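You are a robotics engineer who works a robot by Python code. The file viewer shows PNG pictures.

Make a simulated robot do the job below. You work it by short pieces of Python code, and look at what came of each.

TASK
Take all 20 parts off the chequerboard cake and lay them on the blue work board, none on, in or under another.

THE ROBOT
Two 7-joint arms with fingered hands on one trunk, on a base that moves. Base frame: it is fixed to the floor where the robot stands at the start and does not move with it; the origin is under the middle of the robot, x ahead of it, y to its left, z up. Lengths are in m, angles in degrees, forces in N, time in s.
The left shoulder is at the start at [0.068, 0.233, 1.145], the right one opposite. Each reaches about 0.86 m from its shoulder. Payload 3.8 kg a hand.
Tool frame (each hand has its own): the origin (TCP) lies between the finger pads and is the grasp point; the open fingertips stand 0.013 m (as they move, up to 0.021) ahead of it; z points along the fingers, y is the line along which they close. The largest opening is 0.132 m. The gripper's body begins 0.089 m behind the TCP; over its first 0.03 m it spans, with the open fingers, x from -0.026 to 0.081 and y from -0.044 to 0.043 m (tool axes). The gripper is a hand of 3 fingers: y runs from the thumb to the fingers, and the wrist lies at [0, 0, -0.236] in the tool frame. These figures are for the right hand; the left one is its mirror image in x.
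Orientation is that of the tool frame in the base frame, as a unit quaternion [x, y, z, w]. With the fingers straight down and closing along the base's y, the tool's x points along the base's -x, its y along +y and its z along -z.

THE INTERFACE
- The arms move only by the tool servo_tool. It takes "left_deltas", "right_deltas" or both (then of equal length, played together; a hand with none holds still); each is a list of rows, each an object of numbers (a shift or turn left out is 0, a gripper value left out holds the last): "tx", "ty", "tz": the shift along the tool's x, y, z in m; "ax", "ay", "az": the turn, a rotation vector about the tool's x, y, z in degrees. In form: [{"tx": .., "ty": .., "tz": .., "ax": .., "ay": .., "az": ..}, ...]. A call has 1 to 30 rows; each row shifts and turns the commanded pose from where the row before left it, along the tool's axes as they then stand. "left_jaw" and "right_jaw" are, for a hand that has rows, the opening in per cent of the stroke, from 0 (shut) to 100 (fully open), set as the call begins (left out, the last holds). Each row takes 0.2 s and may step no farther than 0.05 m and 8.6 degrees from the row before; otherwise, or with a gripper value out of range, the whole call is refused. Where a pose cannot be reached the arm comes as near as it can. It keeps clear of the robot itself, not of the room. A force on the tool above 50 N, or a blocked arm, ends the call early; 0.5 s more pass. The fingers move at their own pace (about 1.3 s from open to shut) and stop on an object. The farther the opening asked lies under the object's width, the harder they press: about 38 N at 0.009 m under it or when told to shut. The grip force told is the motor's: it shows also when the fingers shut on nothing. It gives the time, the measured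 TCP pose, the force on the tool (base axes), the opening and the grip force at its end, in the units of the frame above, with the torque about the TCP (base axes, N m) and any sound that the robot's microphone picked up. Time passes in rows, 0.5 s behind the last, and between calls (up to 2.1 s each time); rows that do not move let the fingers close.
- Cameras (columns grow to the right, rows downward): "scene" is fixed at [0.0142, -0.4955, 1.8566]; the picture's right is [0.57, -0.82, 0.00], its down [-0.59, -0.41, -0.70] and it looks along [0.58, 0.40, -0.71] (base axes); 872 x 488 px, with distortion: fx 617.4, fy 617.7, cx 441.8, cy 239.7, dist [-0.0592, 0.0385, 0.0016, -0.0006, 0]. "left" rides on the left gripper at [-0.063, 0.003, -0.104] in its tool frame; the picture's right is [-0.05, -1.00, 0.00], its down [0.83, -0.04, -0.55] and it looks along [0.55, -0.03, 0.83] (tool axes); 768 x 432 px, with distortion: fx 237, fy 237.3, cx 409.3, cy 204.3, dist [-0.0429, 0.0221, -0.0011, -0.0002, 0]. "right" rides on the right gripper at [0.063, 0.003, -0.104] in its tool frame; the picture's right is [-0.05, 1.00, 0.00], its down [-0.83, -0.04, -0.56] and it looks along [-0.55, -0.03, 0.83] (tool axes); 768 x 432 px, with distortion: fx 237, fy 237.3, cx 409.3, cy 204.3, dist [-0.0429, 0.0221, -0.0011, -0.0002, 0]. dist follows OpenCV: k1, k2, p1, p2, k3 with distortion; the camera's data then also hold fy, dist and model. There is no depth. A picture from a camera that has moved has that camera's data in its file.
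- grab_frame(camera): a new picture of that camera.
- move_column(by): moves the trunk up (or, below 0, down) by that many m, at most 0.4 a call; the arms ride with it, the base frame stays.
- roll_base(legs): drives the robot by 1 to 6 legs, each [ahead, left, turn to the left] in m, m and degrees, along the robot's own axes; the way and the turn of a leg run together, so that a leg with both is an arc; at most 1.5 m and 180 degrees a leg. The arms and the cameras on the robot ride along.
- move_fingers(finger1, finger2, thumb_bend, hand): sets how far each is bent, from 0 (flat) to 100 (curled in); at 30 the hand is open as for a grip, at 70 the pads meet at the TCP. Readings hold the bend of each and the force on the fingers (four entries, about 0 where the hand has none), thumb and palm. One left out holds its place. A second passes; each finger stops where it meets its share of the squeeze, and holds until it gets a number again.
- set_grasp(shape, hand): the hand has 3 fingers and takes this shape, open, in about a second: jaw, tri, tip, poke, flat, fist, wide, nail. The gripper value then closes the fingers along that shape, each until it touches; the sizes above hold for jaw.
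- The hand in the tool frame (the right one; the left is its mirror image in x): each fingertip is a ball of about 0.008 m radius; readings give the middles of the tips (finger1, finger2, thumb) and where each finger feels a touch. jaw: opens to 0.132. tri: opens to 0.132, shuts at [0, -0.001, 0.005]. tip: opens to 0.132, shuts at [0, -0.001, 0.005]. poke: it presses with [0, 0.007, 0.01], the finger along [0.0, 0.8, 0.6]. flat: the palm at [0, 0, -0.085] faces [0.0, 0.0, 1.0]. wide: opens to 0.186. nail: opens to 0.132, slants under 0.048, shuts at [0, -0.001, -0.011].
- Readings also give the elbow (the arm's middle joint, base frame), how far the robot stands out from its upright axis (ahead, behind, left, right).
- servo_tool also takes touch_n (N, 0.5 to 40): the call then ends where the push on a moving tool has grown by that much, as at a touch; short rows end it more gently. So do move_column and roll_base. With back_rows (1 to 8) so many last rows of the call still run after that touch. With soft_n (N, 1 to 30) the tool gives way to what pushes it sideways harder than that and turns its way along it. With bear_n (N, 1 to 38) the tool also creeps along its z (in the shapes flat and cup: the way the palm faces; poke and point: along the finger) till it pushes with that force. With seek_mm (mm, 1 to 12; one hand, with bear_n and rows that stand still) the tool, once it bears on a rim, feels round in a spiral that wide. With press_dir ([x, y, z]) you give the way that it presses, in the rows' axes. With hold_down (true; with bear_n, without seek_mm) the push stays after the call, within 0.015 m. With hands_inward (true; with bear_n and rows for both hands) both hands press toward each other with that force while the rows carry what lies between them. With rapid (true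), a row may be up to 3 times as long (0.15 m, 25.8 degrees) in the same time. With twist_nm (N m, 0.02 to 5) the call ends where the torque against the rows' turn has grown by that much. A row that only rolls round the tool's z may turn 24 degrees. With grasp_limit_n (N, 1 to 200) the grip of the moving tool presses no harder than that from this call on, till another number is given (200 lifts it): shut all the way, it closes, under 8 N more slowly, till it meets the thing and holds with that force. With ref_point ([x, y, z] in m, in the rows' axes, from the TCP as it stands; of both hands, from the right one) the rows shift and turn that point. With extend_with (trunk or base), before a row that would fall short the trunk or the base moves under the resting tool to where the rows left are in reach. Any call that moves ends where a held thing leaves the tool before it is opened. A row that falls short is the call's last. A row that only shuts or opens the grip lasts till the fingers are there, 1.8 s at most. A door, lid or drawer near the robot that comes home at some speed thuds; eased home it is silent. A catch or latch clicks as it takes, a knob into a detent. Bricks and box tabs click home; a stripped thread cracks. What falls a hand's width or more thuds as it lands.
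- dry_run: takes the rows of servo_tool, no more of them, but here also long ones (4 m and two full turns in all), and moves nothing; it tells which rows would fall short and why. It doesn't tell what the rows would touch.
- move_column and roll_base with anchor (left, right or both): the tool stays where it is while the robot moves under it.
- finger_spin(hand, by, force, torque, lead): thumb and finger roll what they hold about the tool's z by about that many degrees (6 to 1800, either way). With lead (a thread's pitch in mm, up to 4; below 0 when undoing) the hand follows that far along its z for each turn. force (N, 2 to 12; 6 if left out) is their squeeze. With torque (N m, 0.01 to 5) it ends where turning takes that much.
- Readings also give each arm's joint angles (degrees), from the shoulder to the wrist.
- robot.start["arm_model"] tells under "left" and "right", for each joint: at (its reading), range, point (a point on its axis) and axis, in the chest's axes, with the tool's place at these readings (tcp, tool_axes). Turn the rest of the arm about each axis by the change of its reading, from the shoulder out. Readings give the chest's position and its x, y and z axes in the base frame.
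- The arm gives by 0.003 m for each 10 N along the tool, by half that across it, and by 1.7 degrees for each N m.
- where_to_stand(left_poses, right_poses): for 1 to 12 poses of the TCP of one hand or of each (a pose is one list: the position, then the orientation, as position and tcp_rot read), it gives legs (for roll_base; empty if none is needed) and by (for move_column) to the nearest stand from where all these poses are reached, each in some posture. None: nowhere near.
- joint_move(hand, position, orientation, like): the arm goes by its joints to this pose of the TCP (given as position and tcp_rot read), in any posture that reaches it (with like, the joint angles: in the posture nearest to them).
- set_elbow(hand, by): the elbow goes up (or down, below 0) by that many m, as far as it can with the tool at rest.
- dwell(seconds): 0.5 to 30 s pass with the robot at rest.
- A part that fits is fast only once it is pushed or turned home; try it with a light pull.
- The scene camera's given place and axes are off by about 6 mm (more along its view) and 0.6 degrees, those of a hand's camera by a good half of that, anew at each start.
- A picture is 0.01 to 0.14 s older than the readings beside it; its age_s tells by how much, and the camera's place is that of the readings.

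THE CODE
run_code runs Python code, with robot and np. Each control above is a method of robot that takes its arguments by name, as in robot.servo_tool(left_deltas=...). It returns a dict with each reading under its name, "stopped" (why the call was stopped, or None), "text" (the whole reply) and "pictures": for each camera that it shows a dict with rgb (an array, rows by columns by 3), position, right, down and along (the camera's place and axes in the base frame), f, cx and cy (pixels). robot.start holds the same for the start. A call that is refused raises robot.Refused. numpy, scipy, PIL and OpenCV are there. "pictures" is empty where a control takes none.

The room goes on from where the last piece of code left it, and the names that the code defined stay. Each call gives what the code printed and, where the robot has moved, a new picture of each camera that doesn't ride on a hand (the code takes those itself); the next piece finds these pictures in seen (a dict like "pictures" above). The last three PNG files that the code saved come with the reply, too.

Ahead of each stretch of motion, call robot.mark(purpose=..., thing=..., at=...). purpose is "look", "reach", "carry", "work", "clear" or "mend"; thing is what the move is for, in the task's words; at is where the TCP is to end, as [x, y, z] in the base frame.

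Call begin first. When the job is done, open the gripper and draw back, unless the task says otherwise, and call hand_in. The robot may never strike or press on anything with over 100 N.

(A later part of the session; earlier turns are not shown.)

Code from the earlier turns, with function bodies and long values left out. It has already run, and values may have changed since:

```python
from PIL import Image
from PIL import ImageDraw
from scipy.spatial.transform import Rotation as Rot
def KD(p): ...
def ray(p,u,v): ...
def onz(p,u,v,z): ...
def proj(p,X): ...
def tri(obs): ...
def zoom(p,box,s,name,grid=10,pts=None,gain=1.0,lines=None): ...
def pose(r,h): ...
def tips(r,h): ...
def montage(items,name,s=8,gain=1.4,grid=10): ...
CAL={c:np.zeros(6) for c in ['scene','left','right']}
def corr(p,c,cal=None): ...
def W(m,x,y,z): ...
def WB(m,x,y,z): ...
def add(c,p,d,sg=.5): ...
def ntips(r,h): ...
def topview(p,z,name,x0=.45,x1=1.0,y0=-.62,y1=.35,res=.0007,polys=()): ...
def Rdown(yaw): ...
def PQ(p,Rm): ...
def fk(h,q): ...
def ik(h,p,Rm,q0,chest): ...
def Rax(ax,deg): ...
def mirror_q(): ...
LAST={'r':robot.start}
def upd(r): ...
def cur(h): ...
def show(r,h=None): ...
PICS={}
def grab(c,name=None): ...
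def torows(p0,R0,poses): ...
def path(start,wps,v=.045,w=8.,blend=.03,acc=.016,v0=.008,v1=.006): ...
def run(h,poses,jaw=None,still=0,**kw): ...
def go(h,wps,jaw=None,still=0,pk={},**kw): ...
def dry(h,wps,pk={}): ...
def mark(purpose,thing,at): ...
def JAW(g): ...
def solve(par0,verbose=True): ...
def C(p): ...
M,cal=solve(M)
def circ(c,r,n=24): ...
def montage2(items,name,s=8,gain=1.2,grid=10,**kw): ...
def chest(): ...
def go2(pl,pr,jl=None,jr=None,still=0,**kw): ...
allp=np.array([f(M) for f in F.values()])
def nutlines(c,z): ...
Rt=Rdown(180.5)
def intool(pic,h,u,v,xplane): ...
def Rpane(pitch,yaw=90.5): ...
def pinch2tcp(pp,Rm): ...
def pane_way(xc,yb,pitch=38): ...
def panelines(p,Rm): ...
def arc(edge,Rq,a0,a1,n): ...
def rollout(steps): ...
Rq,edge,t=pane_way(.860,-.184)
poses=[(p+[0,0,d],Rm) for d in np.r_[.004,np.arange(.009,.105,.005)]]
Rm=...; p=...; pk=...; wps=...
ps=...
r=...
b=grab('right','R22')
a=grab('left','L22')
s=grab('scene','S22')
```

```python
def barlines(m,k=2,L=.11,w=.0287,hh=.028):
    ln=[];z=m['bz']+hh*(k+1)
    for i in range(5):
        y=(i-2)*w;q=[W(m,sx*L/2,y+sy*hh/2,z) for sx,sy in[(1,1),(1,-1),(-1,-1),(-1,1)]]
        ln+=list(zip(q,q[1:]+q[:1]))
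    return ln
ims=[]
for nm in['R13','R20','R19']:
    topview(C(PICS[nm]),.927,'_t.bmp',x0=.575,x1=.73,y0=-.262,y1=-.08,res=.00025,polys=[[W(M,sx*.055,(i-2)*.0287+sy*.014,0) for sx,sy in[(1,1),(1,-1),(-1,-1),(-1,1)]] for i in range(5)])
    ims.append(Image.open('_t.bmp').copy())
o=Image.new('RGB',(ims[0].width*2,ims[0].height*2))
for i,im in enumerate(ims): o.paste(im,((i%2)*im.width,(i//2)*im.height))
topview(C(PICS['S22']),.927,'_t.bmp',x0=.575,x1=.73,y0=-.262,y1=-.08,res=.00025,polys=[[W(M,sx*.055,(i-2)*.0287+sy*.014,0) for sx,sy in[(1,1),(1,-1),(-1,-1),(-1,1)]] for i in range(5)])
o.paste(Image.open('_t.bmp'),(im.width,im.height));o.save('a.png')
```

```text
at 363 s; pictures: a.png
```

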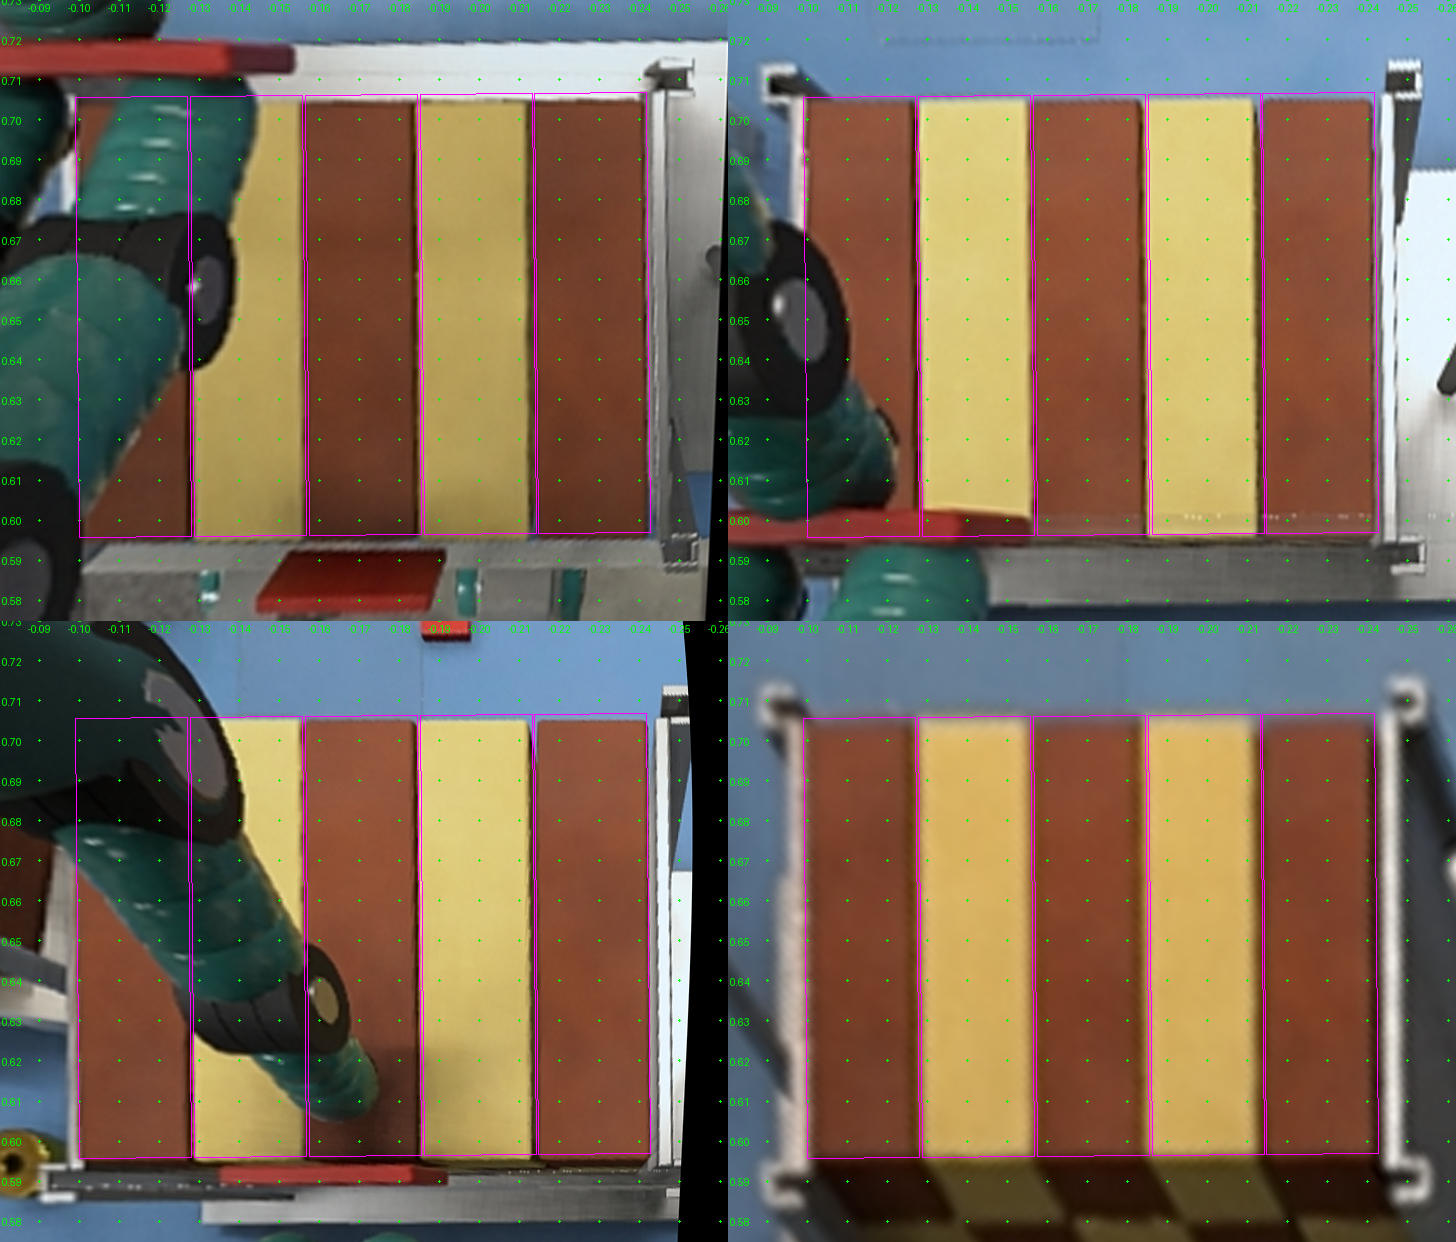

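```python
EST={'right':cur('right')}
def runf(poses,jaw=None,h='right',pre=0,g=.35,**kw):
    p0,R0=EST[h];rows=[dict(tx=0.)]*pre+torows(p0,R0,poses)
    assert len(rows)<=30,len(rows)
    a={h+'_deltas':rows}
    if jaw is not None:a[h+'_jaw']=float(jaw)
    r=upd(robot.servo_tool(**a,**kw));pm,Rm=cur(h)
    if poses:
        pp,Rp_=poses[-1]
        if r['stopped'] or np.linalg.norm(pm-pp)>.005: EST[h]=(pm,Rm)
        else: EST[h]=(pp+g*(pm-pp),Rp_@Rot.from_rotvec(g*Rot.from_matrix(Rp_.T@Rm).as_rotvec()).as_matrix())
    return r
BX=.6505;BY=[-.2275,-.1988,-.1702,-.1417,-.1130];BYAW=.3;ZB=.8288;ZP=.843
def grasp(k,i):
    """tool rotation, and the TCP's offset from the bar's middle"""
    side={0:1,4:-1}.get(i,0);lean={0:-8,4:8}.get(i,-5 if (i==1 and k==0) else 0)
    Rg=Rax([0,0,1],BYAW)@Rax([1,0,0],lean)@Rdown(180)@Rax([0,0,1],5.6*side)
    return Rg,np.array([0,0,.002])-Rg@np.array([.006*side,-.0005,.0045])
def barpos(k,i): return np.array([BX,BY[i],ZP+.014+.028*k])
for i in(0,4):
    Rg,off=grasp(2,i);print(i,[(off+Rg@np.array(t)).round(4) for t in[(.012,.061,.005),(-.012,.061,.005),(0,-.062,.004)]])
ROWX={2:.8855,1:.7485,0:.6115};SLOT={2:-.435,1:-.474,3:-.396,0:-.357,4:-.513}
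def barspot(k,i): return np.array([ROWX[k]+.009*(-.435-SLOT[i]),SLOT[i],ZB+.014])
def name(k,i): return ('brown' if (k+i)%2==0 else 'yellow')+' bar, %s layer, %s'%(['bottom','middle','top'][k],['right','second from the right','middle','second from the left','left'][i])
OPEN=.122
k,i=2,2
Rg,off=grasp(k,i);G=barpos(k,i)+off
p,Rm=EST['right']
wps=[(p+[-.01,0,.11],Rdown(245)),(np.array([G[0]+.02,G[1]-.01,.995]),Rg),(np.array([G[0],G[1],.975]),Rg),(G,Rg)]
pk=dict(blend=[.05,.015,.015],v1=.004,acc=.012)
mark('reach',name(k,i),G)
r=runf(path(EST['right'],wps,**pk),JAW(OPEN));show(r,'right');print(G,r['right_fingertips'])
b=grab('right','B0')
zoom(C(b),(180,20,640,330),3,'b.png',grid=20,gain=1.2)
```

```text
0 [array([-0.0618, -0.0004,  0.0015]), array([-0.0596,  0.0233, -0.0018]), array([0.0618, 0.0004, 0.0025])]
4 [array([-0.0593, -0.0239, -0.0018]), array([-0.0618, -0.0003,  0.0015]), array([0.0618, 0.0003, 0.0025])]
right p [ 0.6487 -0.171   0.9198] z [-0.003 -0.003 -1.   ] yaw -179.7 F [0.5, 0.4, 0.0] gap 0.1218 grip 0.1 ff [0.1, 0.0, 0.0, 0.0, 0.1, 0.0] q [98.5, 57.1, -66.9, 125.4, -87.0, 91.8, 89.6]
   None ['time: 367.4', "right joints allow a turn about the tool's z of: [80.0, -260.0]"]
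[ 0.65   -0.1702  0.9195] [[0.0122, 0.0699, 0.0047], [-0.0119, 0.0693, 0.0052], [-0.0011, -0.0706, 0.0037]]
at 367 s; pictures: scene, b.png
```

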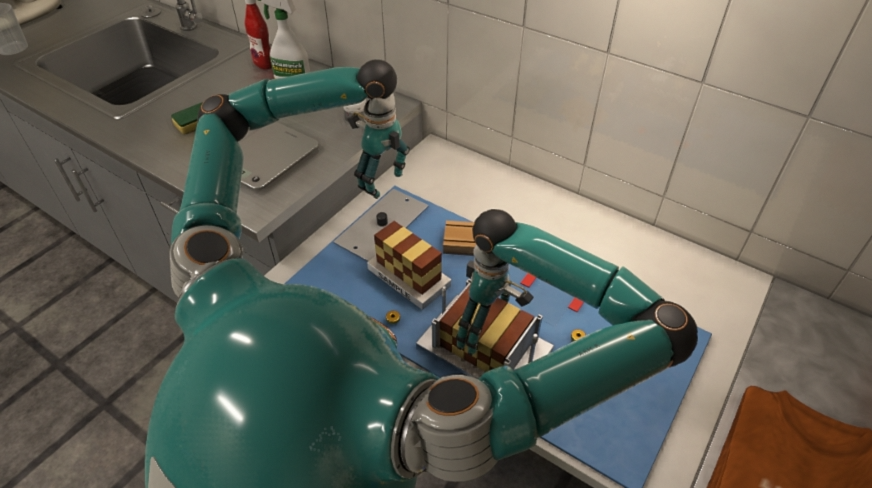

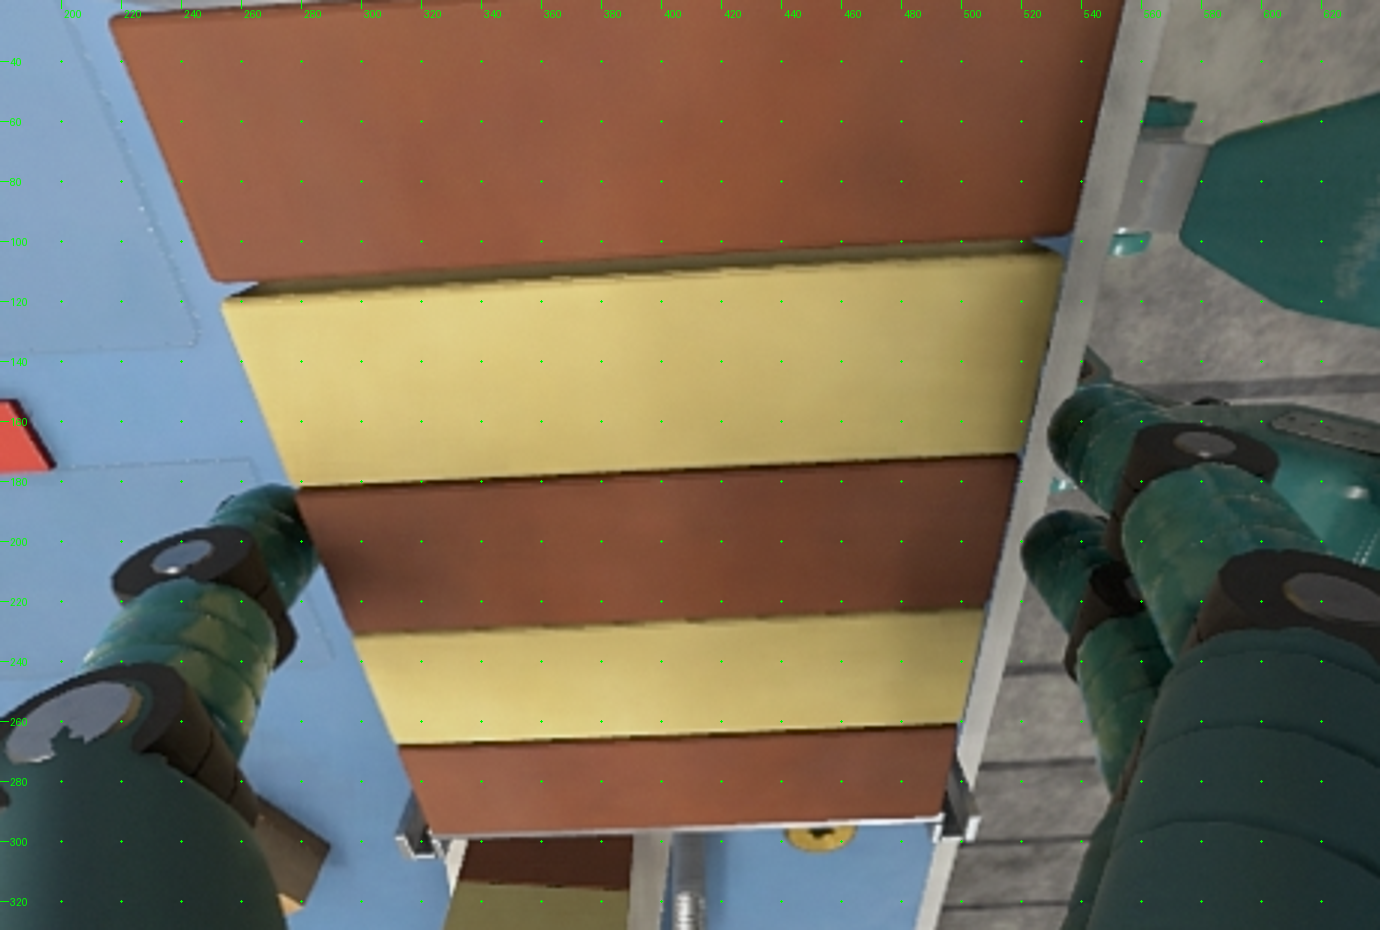

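```python
def toolpt(pic,u,v,ztool,h='right'):
    """pixel -> tool frame, by the mount alone (no pose noise)"""
    k=CAL[h];Mc=np.array([[-.05,1,0],[-.83,-.04,-.56],[-.55,-.03,.83]]).T
    p,Rm=pose(pic['r'],h);o,d=ray(C(pic),u,v);o=Rm.T@(o-p);d=Rm.T@d
    return o+d*(ztool-o[2])/d[2]
for zt in(-.0075,-.0065):
    print(zt,[toolpt(b,u,v,zt).round(4) for u,v in[(279,182.5),(519,170.5),(297.5,231),(507,222.5)]])
p,Rm=pose(b['r'],'right');print(Rm.T@(b['position']-p))
```

```text
-0.0075 [array([ 0.0151, -0.054 , -0.0075]), array([ 0.0159,  0.0518, -0.0075]), array([-0.0129, -0.0544, -0.0075]), array([-0.0125,  0.0517, -0.0075])]
-0.0065 [array([ 0.0146, -0.0547, -0.0065]), array([ 0.0154,  0.0523, -0.0065]), array([-0.0138, -0.0551, -0.0065]), array([-0.0133,  0.0522, -0.0065])]
[ 0.064   0.0035 -0.1032]
at 367 s; pictures: none, as the robot has not moved
```

```python
r=runf([],JAW(.100),pre=1,grasp_limit_n=14);show(r,'right');print(r['right_fingertips'])
T=barspot(k,i)+off
mark('carry',name(k,i),T)
p,Rm=EST['right']
r=runf([(p+[0,0,d],Rm) for d in(.003,.009,.018,.028,.036,.04)]);show(r,'right')
b=grab('right','B1');a=grab('left','LB1')
zoom(C(b),(180,20,640,330),3,'b.png',grid=20,gain=1.2)
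zoom(C(a),(280,240,450,390),6,'a.png',grid=0,gain=1.2)
```

```text
right p [ 0.6488 -0.1711  0.9199] z [-0.003 -0.003 -1.   ] yaw -179.7 F [0.5, 0.2, -0.3] gap 0.1088 grip 13.8 ff [6.0, 5.5, 0.0, 0.1, 11.8, 0.1] q [98.5, 57.2, -66.9, 125.4, -87.0, 91.9, 89.7]
   None ['time: 368.4', "right joints allow a turn about the tool's z of: [80.0, -260.0]"]
[[0.0118, 0.0608, 0.0062], [-0.0119, 0.0617, 0.0057], [-0.0002, -0.0616, 0.0043]]
right p [ 0.6489 -0.1699  0.9603] z [-0.003 -0.003 -1.   ] yaw -179.7 F [-0.1, -0.4, -0.6] gap 0.1084 grip 13.9 ff [6.1, 5.5, 0.0, 0.0, 11.7, 0.0] q [102.7, 58.3, -64.4, 124.5, -81.2, 94.3, 89.4]
   None ['time: 369.9', "right joints allow a turn about the tool's z of: [80.0, -260.0]"]
at 370 s; pictures: scene, b.png, a.png
```

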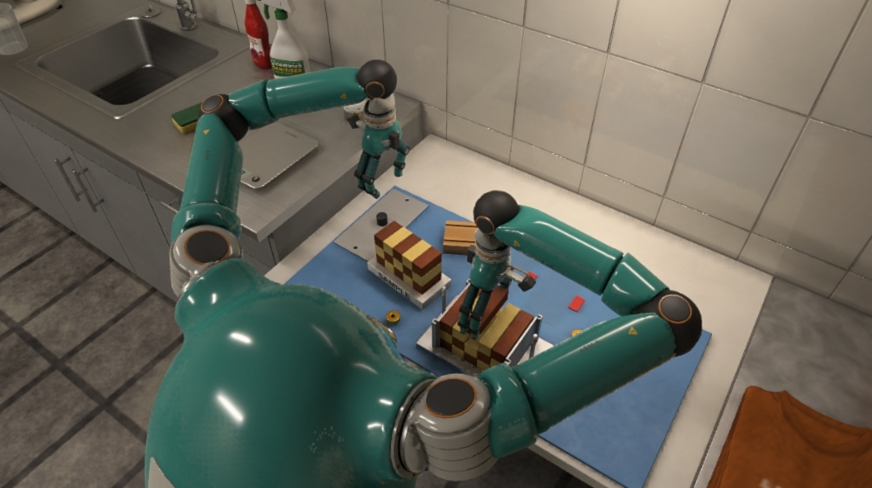

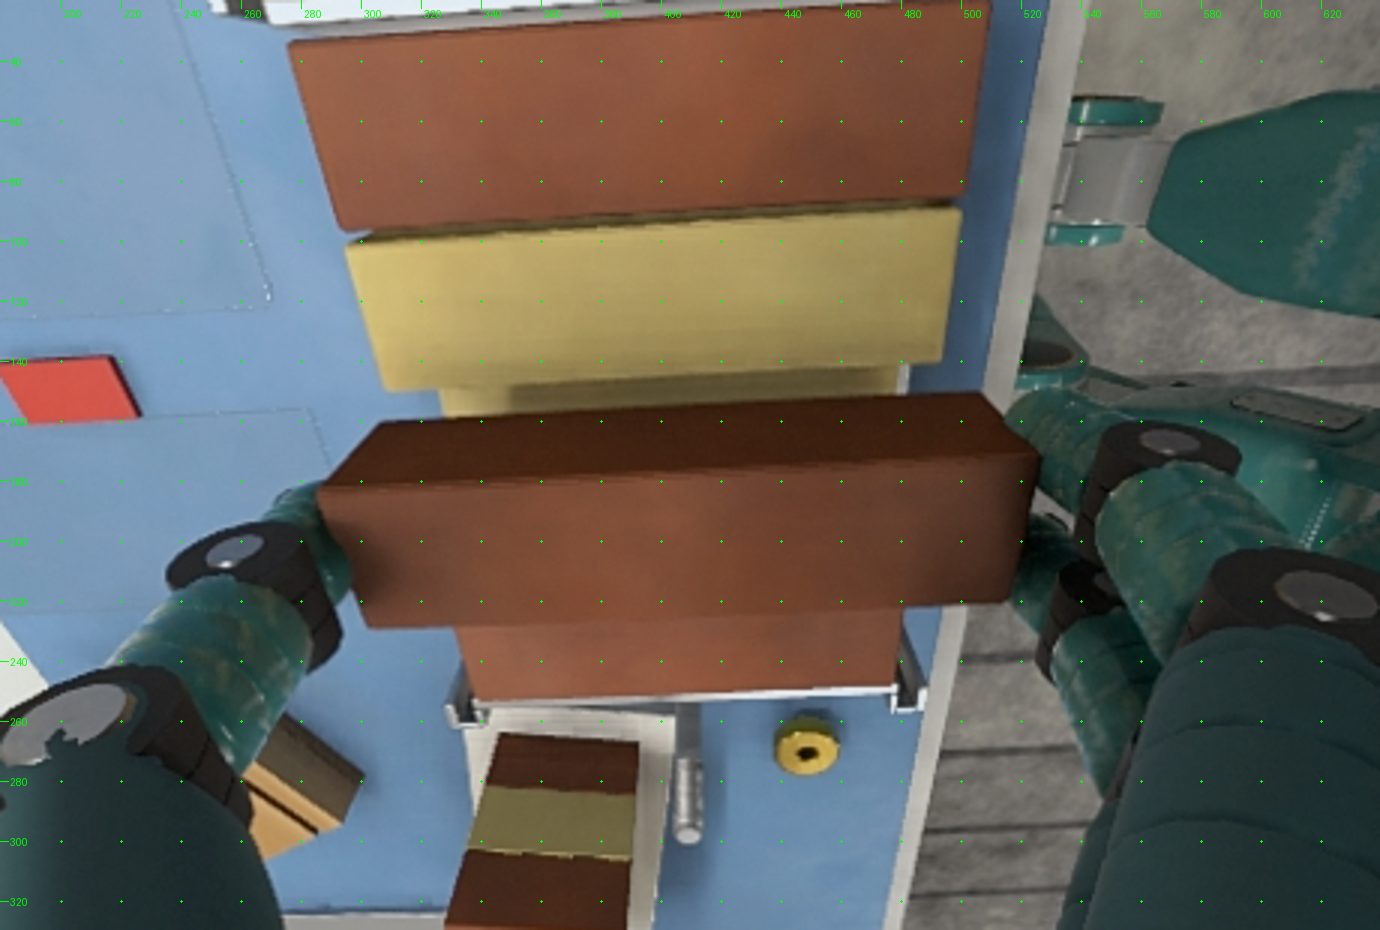

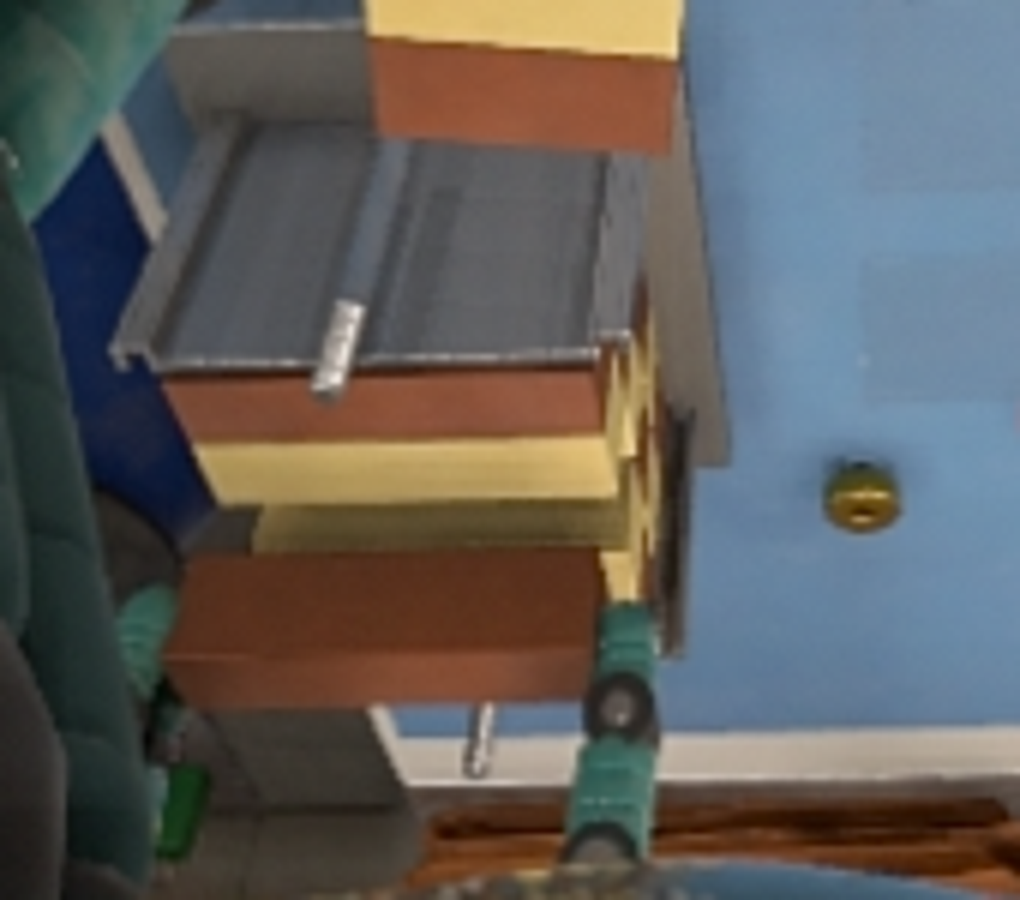

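```python
print([toolpt(b,u,v,-.0063).round(4) for u,v in[(286,183),(526,170),(302,229),(516,220)]])
def carry_wps(p,Rg,T,lift=True,veer=0.,zc=.992):
    w=[]
    if veer: w.append((p+[0,veer,.016],Rg))
    w.append((np.array([p[0],p[1]+veer,zc]),Rg))
    f=(p[1]-(-.31))/(p[1]-T[1])
    w.append((np.array([p[0]+f*(T[0]-p[0]),-.31,zc-.003]),Rg))
    w.append((T+[0,0,.06],Rg));w.append((T,Rg))
    return w,([.008] if veer else [])+[.035,.04,.03]
T=barspot(k,i)+off+[.001,0,0]
w_,bl=carry_wps(EST['right'][0],Rg,T+[0,0,.004])
r=runf(path(EST['right'],w_,blend=bl,acc=.012,v0=.008,v1=.004));show(r,'right')
p,Rm=EST['right'];print(p,T)
r=runf([(p-[0,0,d],Rm) for d in(.002,.004,.006,.008,.010)],touch_n=2.);show(r,'right')
b=grab('right','B2')
zoom(C(b),(0,0,768,432),2,'b.png',grid=0,gain=1.2,pts=allp)
```

```text
[array([ 0.0146, -0.0512, -0.0063]), array([ 0.0158,  0.056 , -0.0063]), array([-0.0123, -0.052 , -0.0063]), array([-0.0117,  0.0571, -0.0063])]
right p [ 0.886  -0.4361  0.8528] z [-0.007 -0.001 -1.   ] yaw -179.4 F [-0.7, 0.1, -0.1] gap 0.108 grip 14.0 ff [6.0, 5.5, 0.0, 0.0, 11.4, 0.0] q [88.3, 61.5, -66.7, 60.5, -91.4, 85.5, 17.8]
   None ['time: 373.2', "right joints allow a turn about the tool's z of: [150.0, -190.0]"]
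[ 0.886  -0.4354  0.8531] [ 0.886  -0.435   0.8493]
right p [ 0.886  -0.4362  0.8508] z [-0.004 -0.001 -1.   ] yaw -179.5 F [-0.9, -1.3, 0.3] gap 0.1083 grip 13.6 ff [5.9, 5.6, 0.0, 0.0, 11.6, 0.0] q [88.0, 61.5, -66.7, 60.8, -91.5, 85.1, 18.0]
   stopped in row 3 (right hand): the force on the tool changed by as much as was asked; the commanded pose now lies on the row's line, as far along as the tool got ['time: 374.4', "right joints allow a turn about the tool's z of: [150.0, -190.0]", "stopped in row 3 (right hand): the force on the tool changed by as much as was asked; the commanded pose now lies on the row's line, as far along as the tool got"]
at 374 s; pictures: scene, b.png
```

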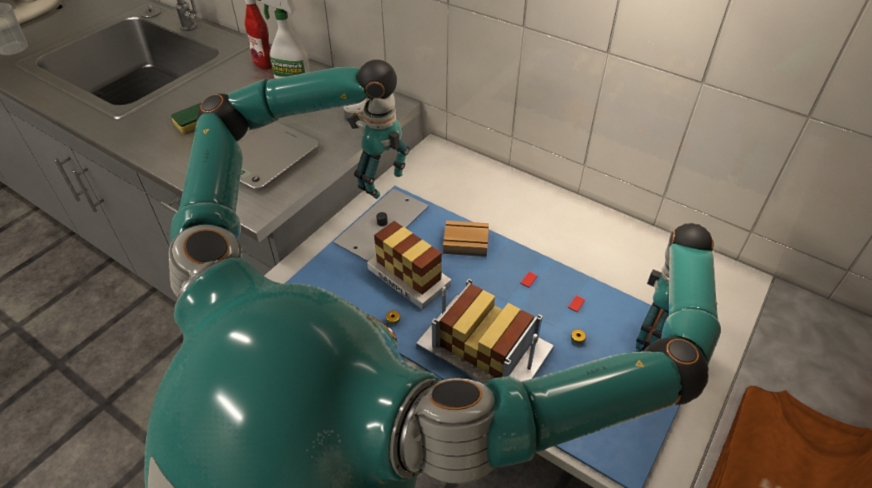

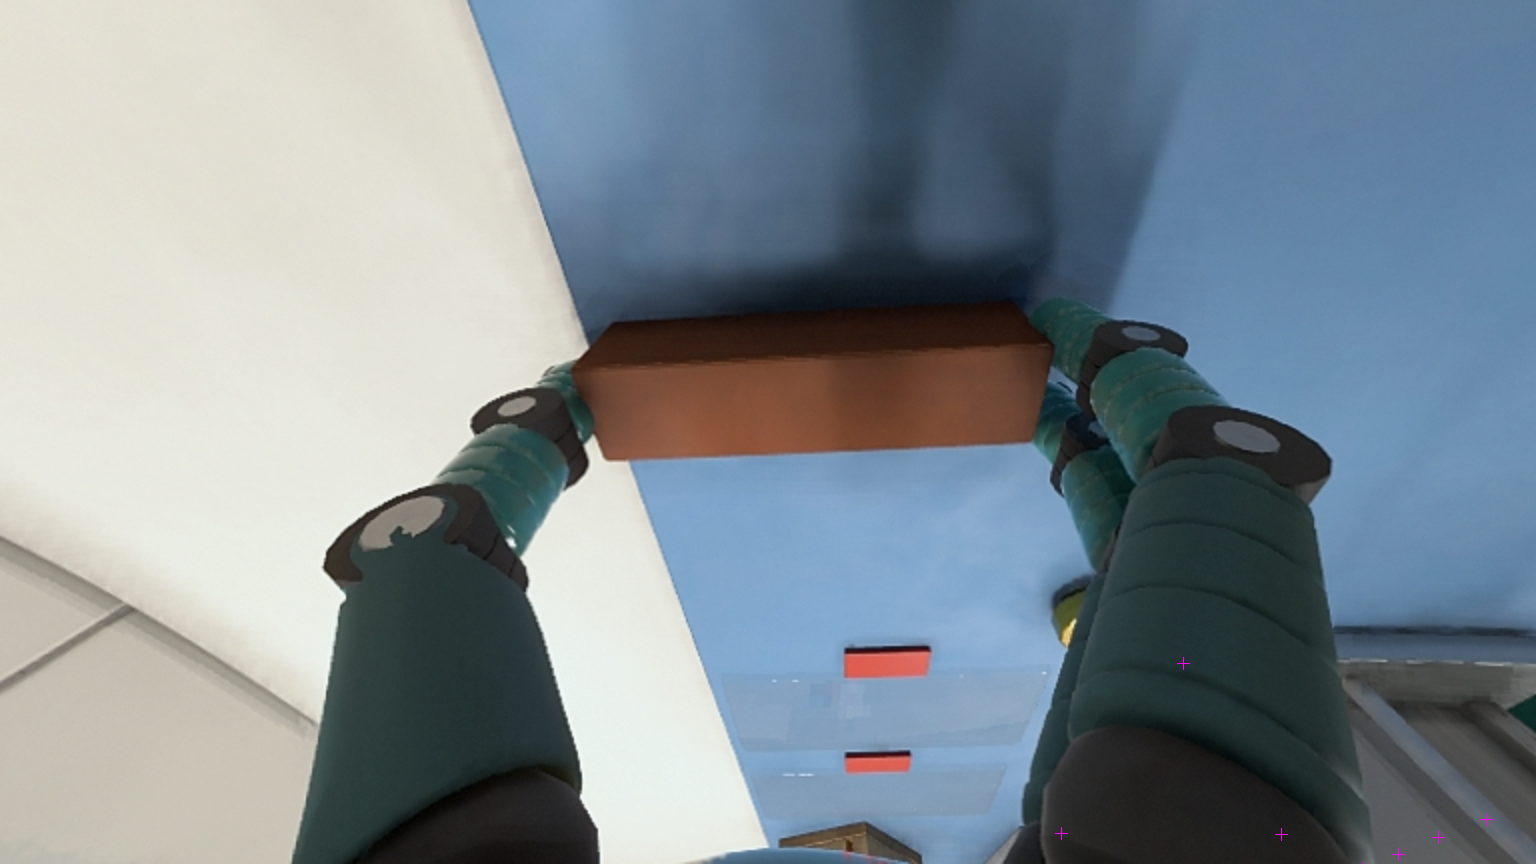

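```python
BX=.6528;ROWX={2:.8865,1:.7500,0:.6135};DZ=.0007
def release(k,i):
    mark('clear',name(k,i),EST['right'][0])
    r=runf([],JAW(OPEN),pre=1);return r
def reach(k,i,dy=0.,dx=0.):
    Rg,off=grasp(k,i);G=barpos(k,i)+off+[dx,dy,0];p,Rm=EST['right']
    f=(p[1]-(-.31))/(p[1]-G[1])
    wps=[(p+[0,0,.065],Rm),(np.array([p[0]+f*(G[0]-p[0]),-.31,.972]),Rg),(np.array([G[0],G[1],.978]),Rg),(G,Rg)]
    mark('reach',name(k,i),G)
    r=runf(path(EST['right'],wps,blend=[.03,.04,.025],acc=.012,v0=.008,v1=.004))
    b=grab('right','G%d%d'%(k,i))
    print('reach',k,i,'err',(cur('right')[0]-G).round(4),'F',r['right_force'],'ff',r['right_finger forces'],r['stopped'])
    assert not r['stopped'] and max(r['right_finger forces'])<1.5
    return b
def close(k,i):
    r=runf([],JAW(.100 if i in(1,2,3) else .103),pre=1,grasp_limit_n=14)
    print('close gap',r['right_finger_gap'],'ff',r['right_finger forces'],'F',r['right_force'],r['right_fingertips'])
    grab('right','H%d%d'%(k,i))
    assert .103<r['right_finger_gap']<.113 and r['right_finger forces'][4]>3
def carry(k,i,d=(0,0,0)):
    Rg,off=grasp(k,i);T=barspot(k,i)+off+[0,0,DZ]+np.array(d)
    mark('carry',name(k,i),T)
    veer={0:.004,1:.003,2:0,3:-.003,4:-.004}[i]
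    w_,bl=carry_wps(EST['right'][0],Rg,T,veer=veer,zc=.995 if i==0 else .99)
    r=runf(path(EST['right'],w_,blend=bl,acc=.012,v0=.005,v1=.003))
    grab('right','T%d%d'%(k,i))
    print('carry',k,i,'err',(cur('right')[0]-T).round(4),'F',r['right_force'],'gap',r['right_finger_gap'],'ff',r['right_finger forces'],r['stopped'],[l for l in r['text'].split('\n') if 'sound' in l or 'heard' in l],r['time'])
    assert not r['stopped'] and r['right_finger forces'][4]>3
def sheet(names,fn,box=(150,20,660,330),cols=2,s=1.5):
    ims=[Image.fromarray(PICS[n]['rgb']).crop(box) for n in names];w,h=[int(x*s) for x in ims[0].size]
    o=Image.new('RGB',(w*cols,h*((len(ims)+cols-1)//cols)))
    for j,(im,n) in enumerate(zip(ims,names)):
        im=im.resize((w,h),Image.LANCZOS);ImageDraw.Draw(im).text((5,5),n,fill=(0,255,0));o.paste(im,((j%cols)*w,(j//cols)*h))
    o.save(fn)
release(2,2)
reach(2,1);close(2,1);carry(2,1);release(2,1)
reach(2,3);close(2,3);carry(2,3)
sheet(['G21','T21','G23','T23'],'b.png')
```

```text
reach 2 1 err [-0.0008  0.0011  0.0011] F [0.2, 0.1, -0.7] ff [0.0, 0.0, 0.0, 0.0, 0.1, 0.0] None
close gap 0.109 ff [0.7, 0.0, 0.1, 0.0, 0.8, 0.1] F [0.6, -0.4, 0.4] [[0.0124, 0.06, 0.0056], [-0.012, 0.0633, 0.0047], [0.0, -0.0644, 0.0047]]
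Traceback (most recent call last):
  File "code43", line 37, in <module>
    reach(2,1);close(2,1);carry(2,1);release(2,1)
               ~~~~~^^^^^
  File "code43", line 20, in close
    assert .103<r['right_finger_gap']<.113 and r['right_finger forces'][4]>3
           ^^^^^^^^^^^^^^^^^^^^^^^^^^^^^^^^^^^^^^^^^^^^^^^^^^^^^^^^^^^^^^^^^
AssertionError
at 380 s; pictures: scene
```

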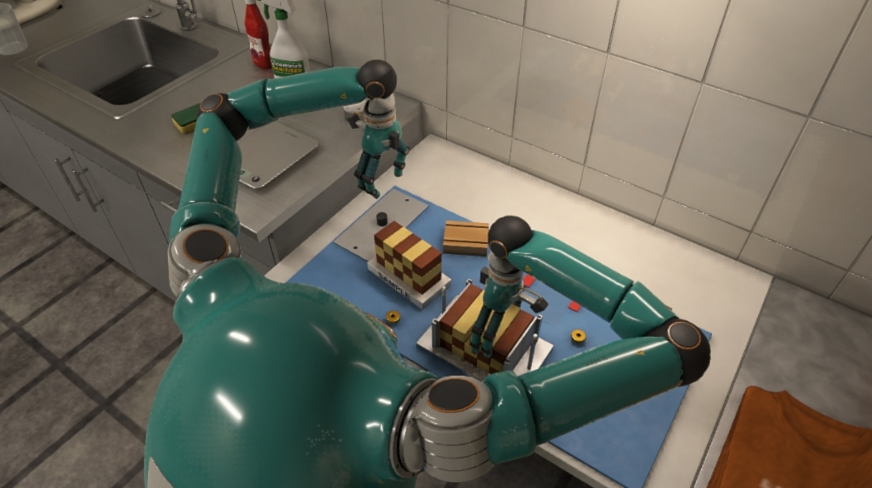

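```python
b=grab('right','H21b');print(LAST['r']['text'])
sheet(['G21','H21','H21b','B0'],'b.png')
```

```text
time: 380.0
left_position: [0.7605, 0.1518, 1.0324]
left_tcp_rot: [-0.675, 0.738, -0.002, -0.001]
left_force: [0.0, 0.0, -0.4]
left_mean force: [-0.18, 0.05, 0.01]
left_torque: [-0.05, 0.01, -0.01]
left_finger_gap: 0.0596
left_gripper_force: 0.1
left_shape: tip
left_bend: [52.0, 52.0, 52.0]
left_finger forces: [0.0, 0.0, 0.0, 0.1, 0.0, 0.0]
left_fingertips: [[-0.0118, 0.0379, 0.0051], [0.012, 0.0384, 0.0048], [-0.0003, -0.0391, 0.004]]
left_joint angles: [102.7, 69.8, -60.1, 101.3, -78.5, 102.0, 51.7]
left_elbow: [0.5749, 0.3767, 1.2015]
right_position: [0.6515, -0.1978, 0.9208]
right_tcp_rot: [0.71, -0.705, -0.002, 0.001]
right_force: [0.6, -0.4, 0.4]
right_mean force: [-0.16, 0.13, -0.31]
right_torque: [-0.01, -0.01, 0.03]
right_finger_gap: 0.109
right_gripper_force: 12.1
right_shape: tip
right_bend: [38.0, 36.0, 36.0]
right_finger forces: [0.7, 0.0, 0.1, 0.0, 0.8, 0.1]
right_fingertips: [[0.0124, 0.06, 0.0056], [-0.012, 0.0633, 0.0047], [0.0, -0.0644, 0.0047]]
right_touch: [[0.0128, 0.0531, 0.0049], -, [0.0001, -0.0565, -0.0002]]
right_joint angles: [94.0, 61.4, -64.5, 126.7, -87.9, 92.1, 85.8]
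right_elbow: [0.6007, -0.4903, 1.1432]
right joints allow a turn about the tool's z of: [80.0, -250.0]
trunk travel left (down, up): [-0.429, 0.053]
robot x, y, heading: [0.2727, -0.0689, 0.1]
stands out: [0.561, 0.28, 0.516, 0.487]
chest position: [0.2926, -0.0692, 1.1344]
chest axes: [[0.9452, 0.0015, -0.3264], [-0.0016, 1.0, 0.0], [0.3264, 0.0005, 0.9452]]
at 380 s; pictures: b.png
```

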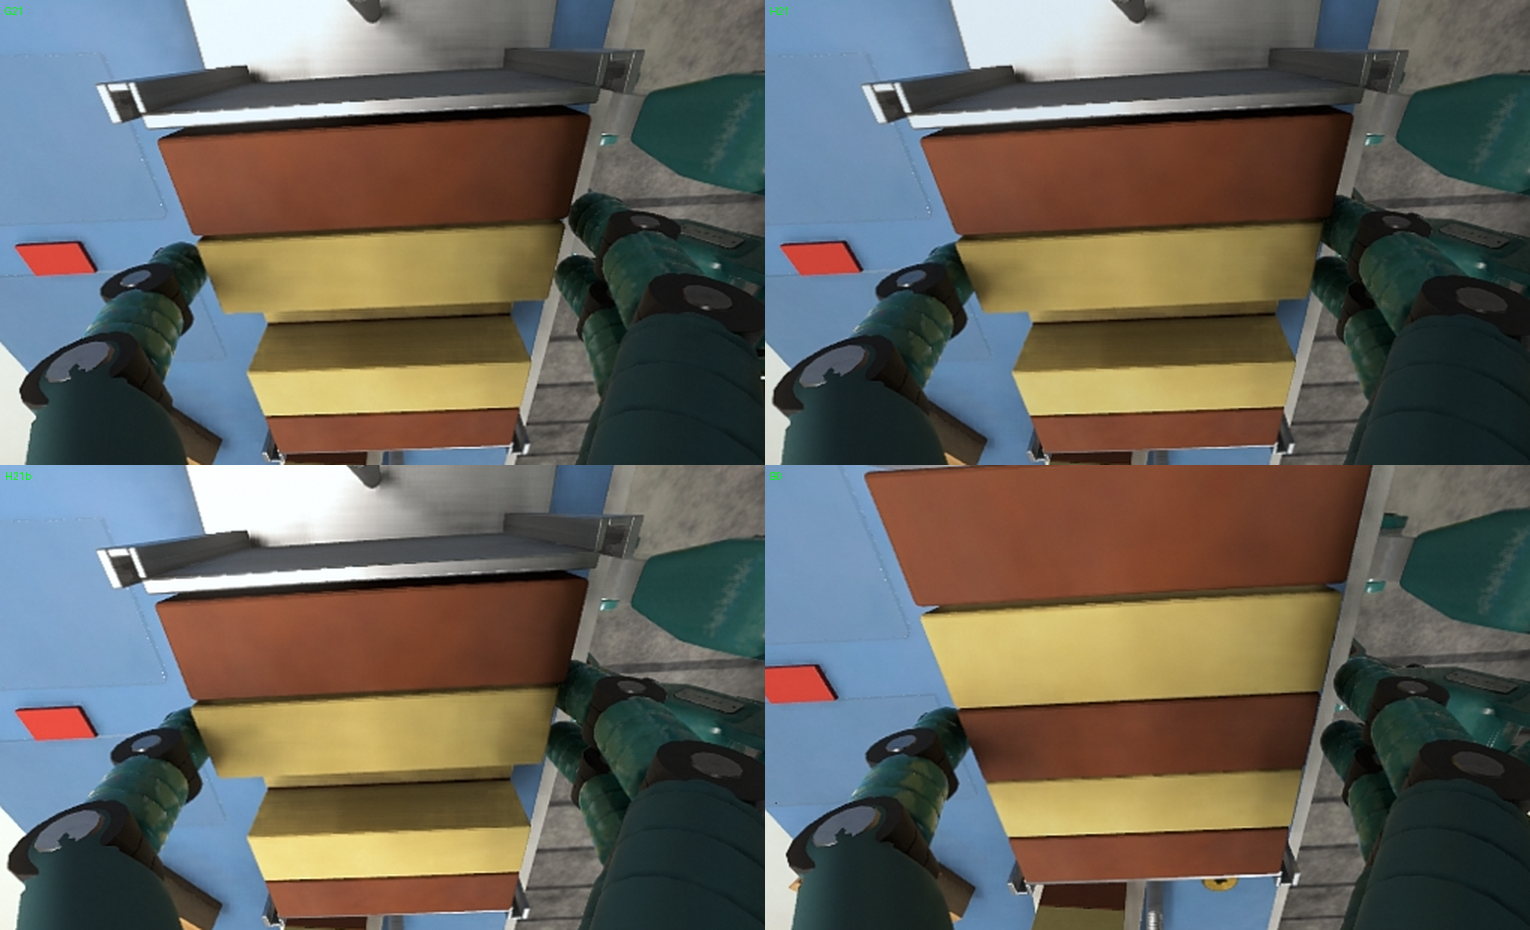

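```python
def close(k,i):
    r=runf([],JAW(.100 if i in(1,2,3) else .103),pre=3,grasp_limit_n=14)
    print('close gap',r['right_finger_gap'],'ff',r['right_finger forces'],'F',r['right_force'],r['right_fingertips'])
    grab('right','H%d%d'%(k,i))
    assert .103<r['right_finger_gap']<.113 and r['right_finger forces'][4]>3
carry(2,1);release(2,1)
reach(2,3);close(2,3);carry(2,3)
sheet(['T21','G23','H23','T23'],'b.png')
```

```text
carry 2 1 err [-0.0004  0.0009  0.0004] F [-0.6, 0.0, 1.4] gap 0.1054 ff [6.4, 6.2, 0.0, 0.0, 12.1, 0.0] None [] 383.6
reach 2 3 err [ 0.0016  0.001  -0.0007] F [-0.7, 0.1, -0.4] ff [0.1, 0.0, 0.0, 0.0, 0.0, 0.1] None
close gap 0.1059 ff [6.4, 6.2, 0.0, 0.0, 12.8, 0.0] F [-0.3, 0.7, 0.0] [[0.0116, 0.0597, 0.0056], [-0.0123, 0.0605, 0.0055], [0.0, -0.062, 0.005]]
carry 2 3 err [-0.     -0.0004 -0.0008] F [0.8, 0.0, 0.3] gap 0.1057 ff [6.5, 6.3, 0.0, 0.0, 12.7, 0.0] None [] 393.5
at 393 s; pictures: scene, b.png
```

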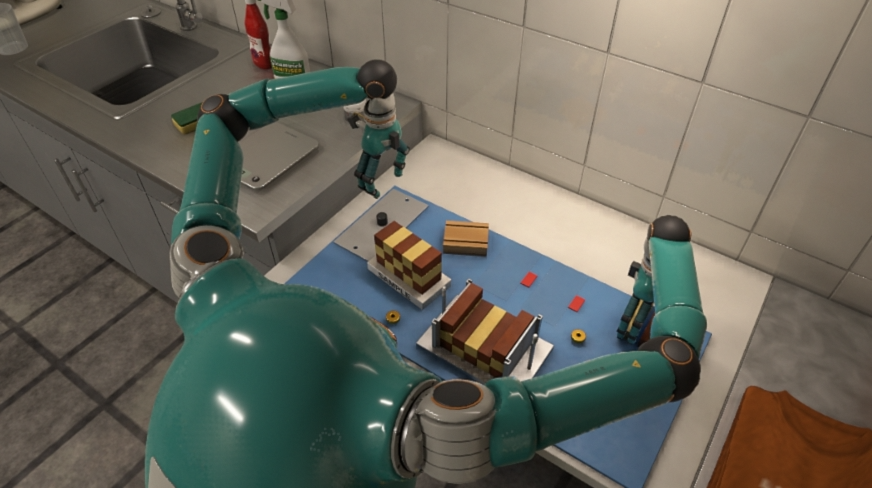

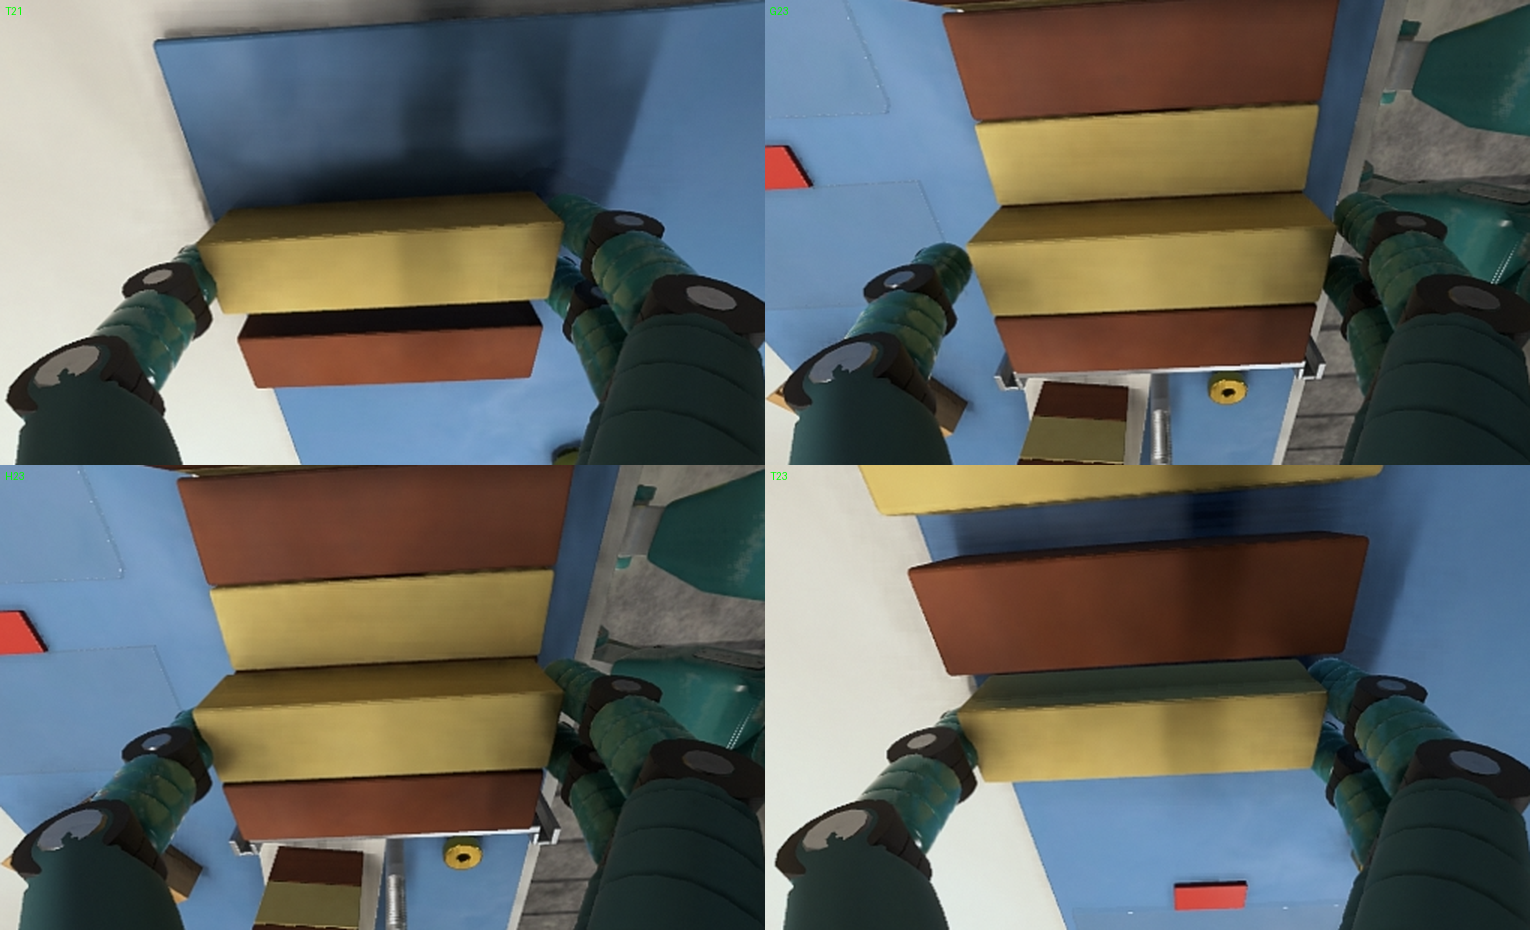

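```python
BX=.6524
release(2,3)
b=reach(2,0)
a=grab('left','LG20')
zoom(C(b),(150,20,660,330),3,'b.png',grid=20,gain=1.3)
zoom(C(a),(280,240,450,390),6,'a.png',grid=0,gain=1.2)
```

```text
reach 2 0 err [-0.0007 -0.0005  0.0004] F [-0.7, 0.0, -1.0] ff [0.0, 0.1, 0.0, 0.0, 0.0, 0.0] None
at 398 s; pictures: scene, b.png, a.png
```

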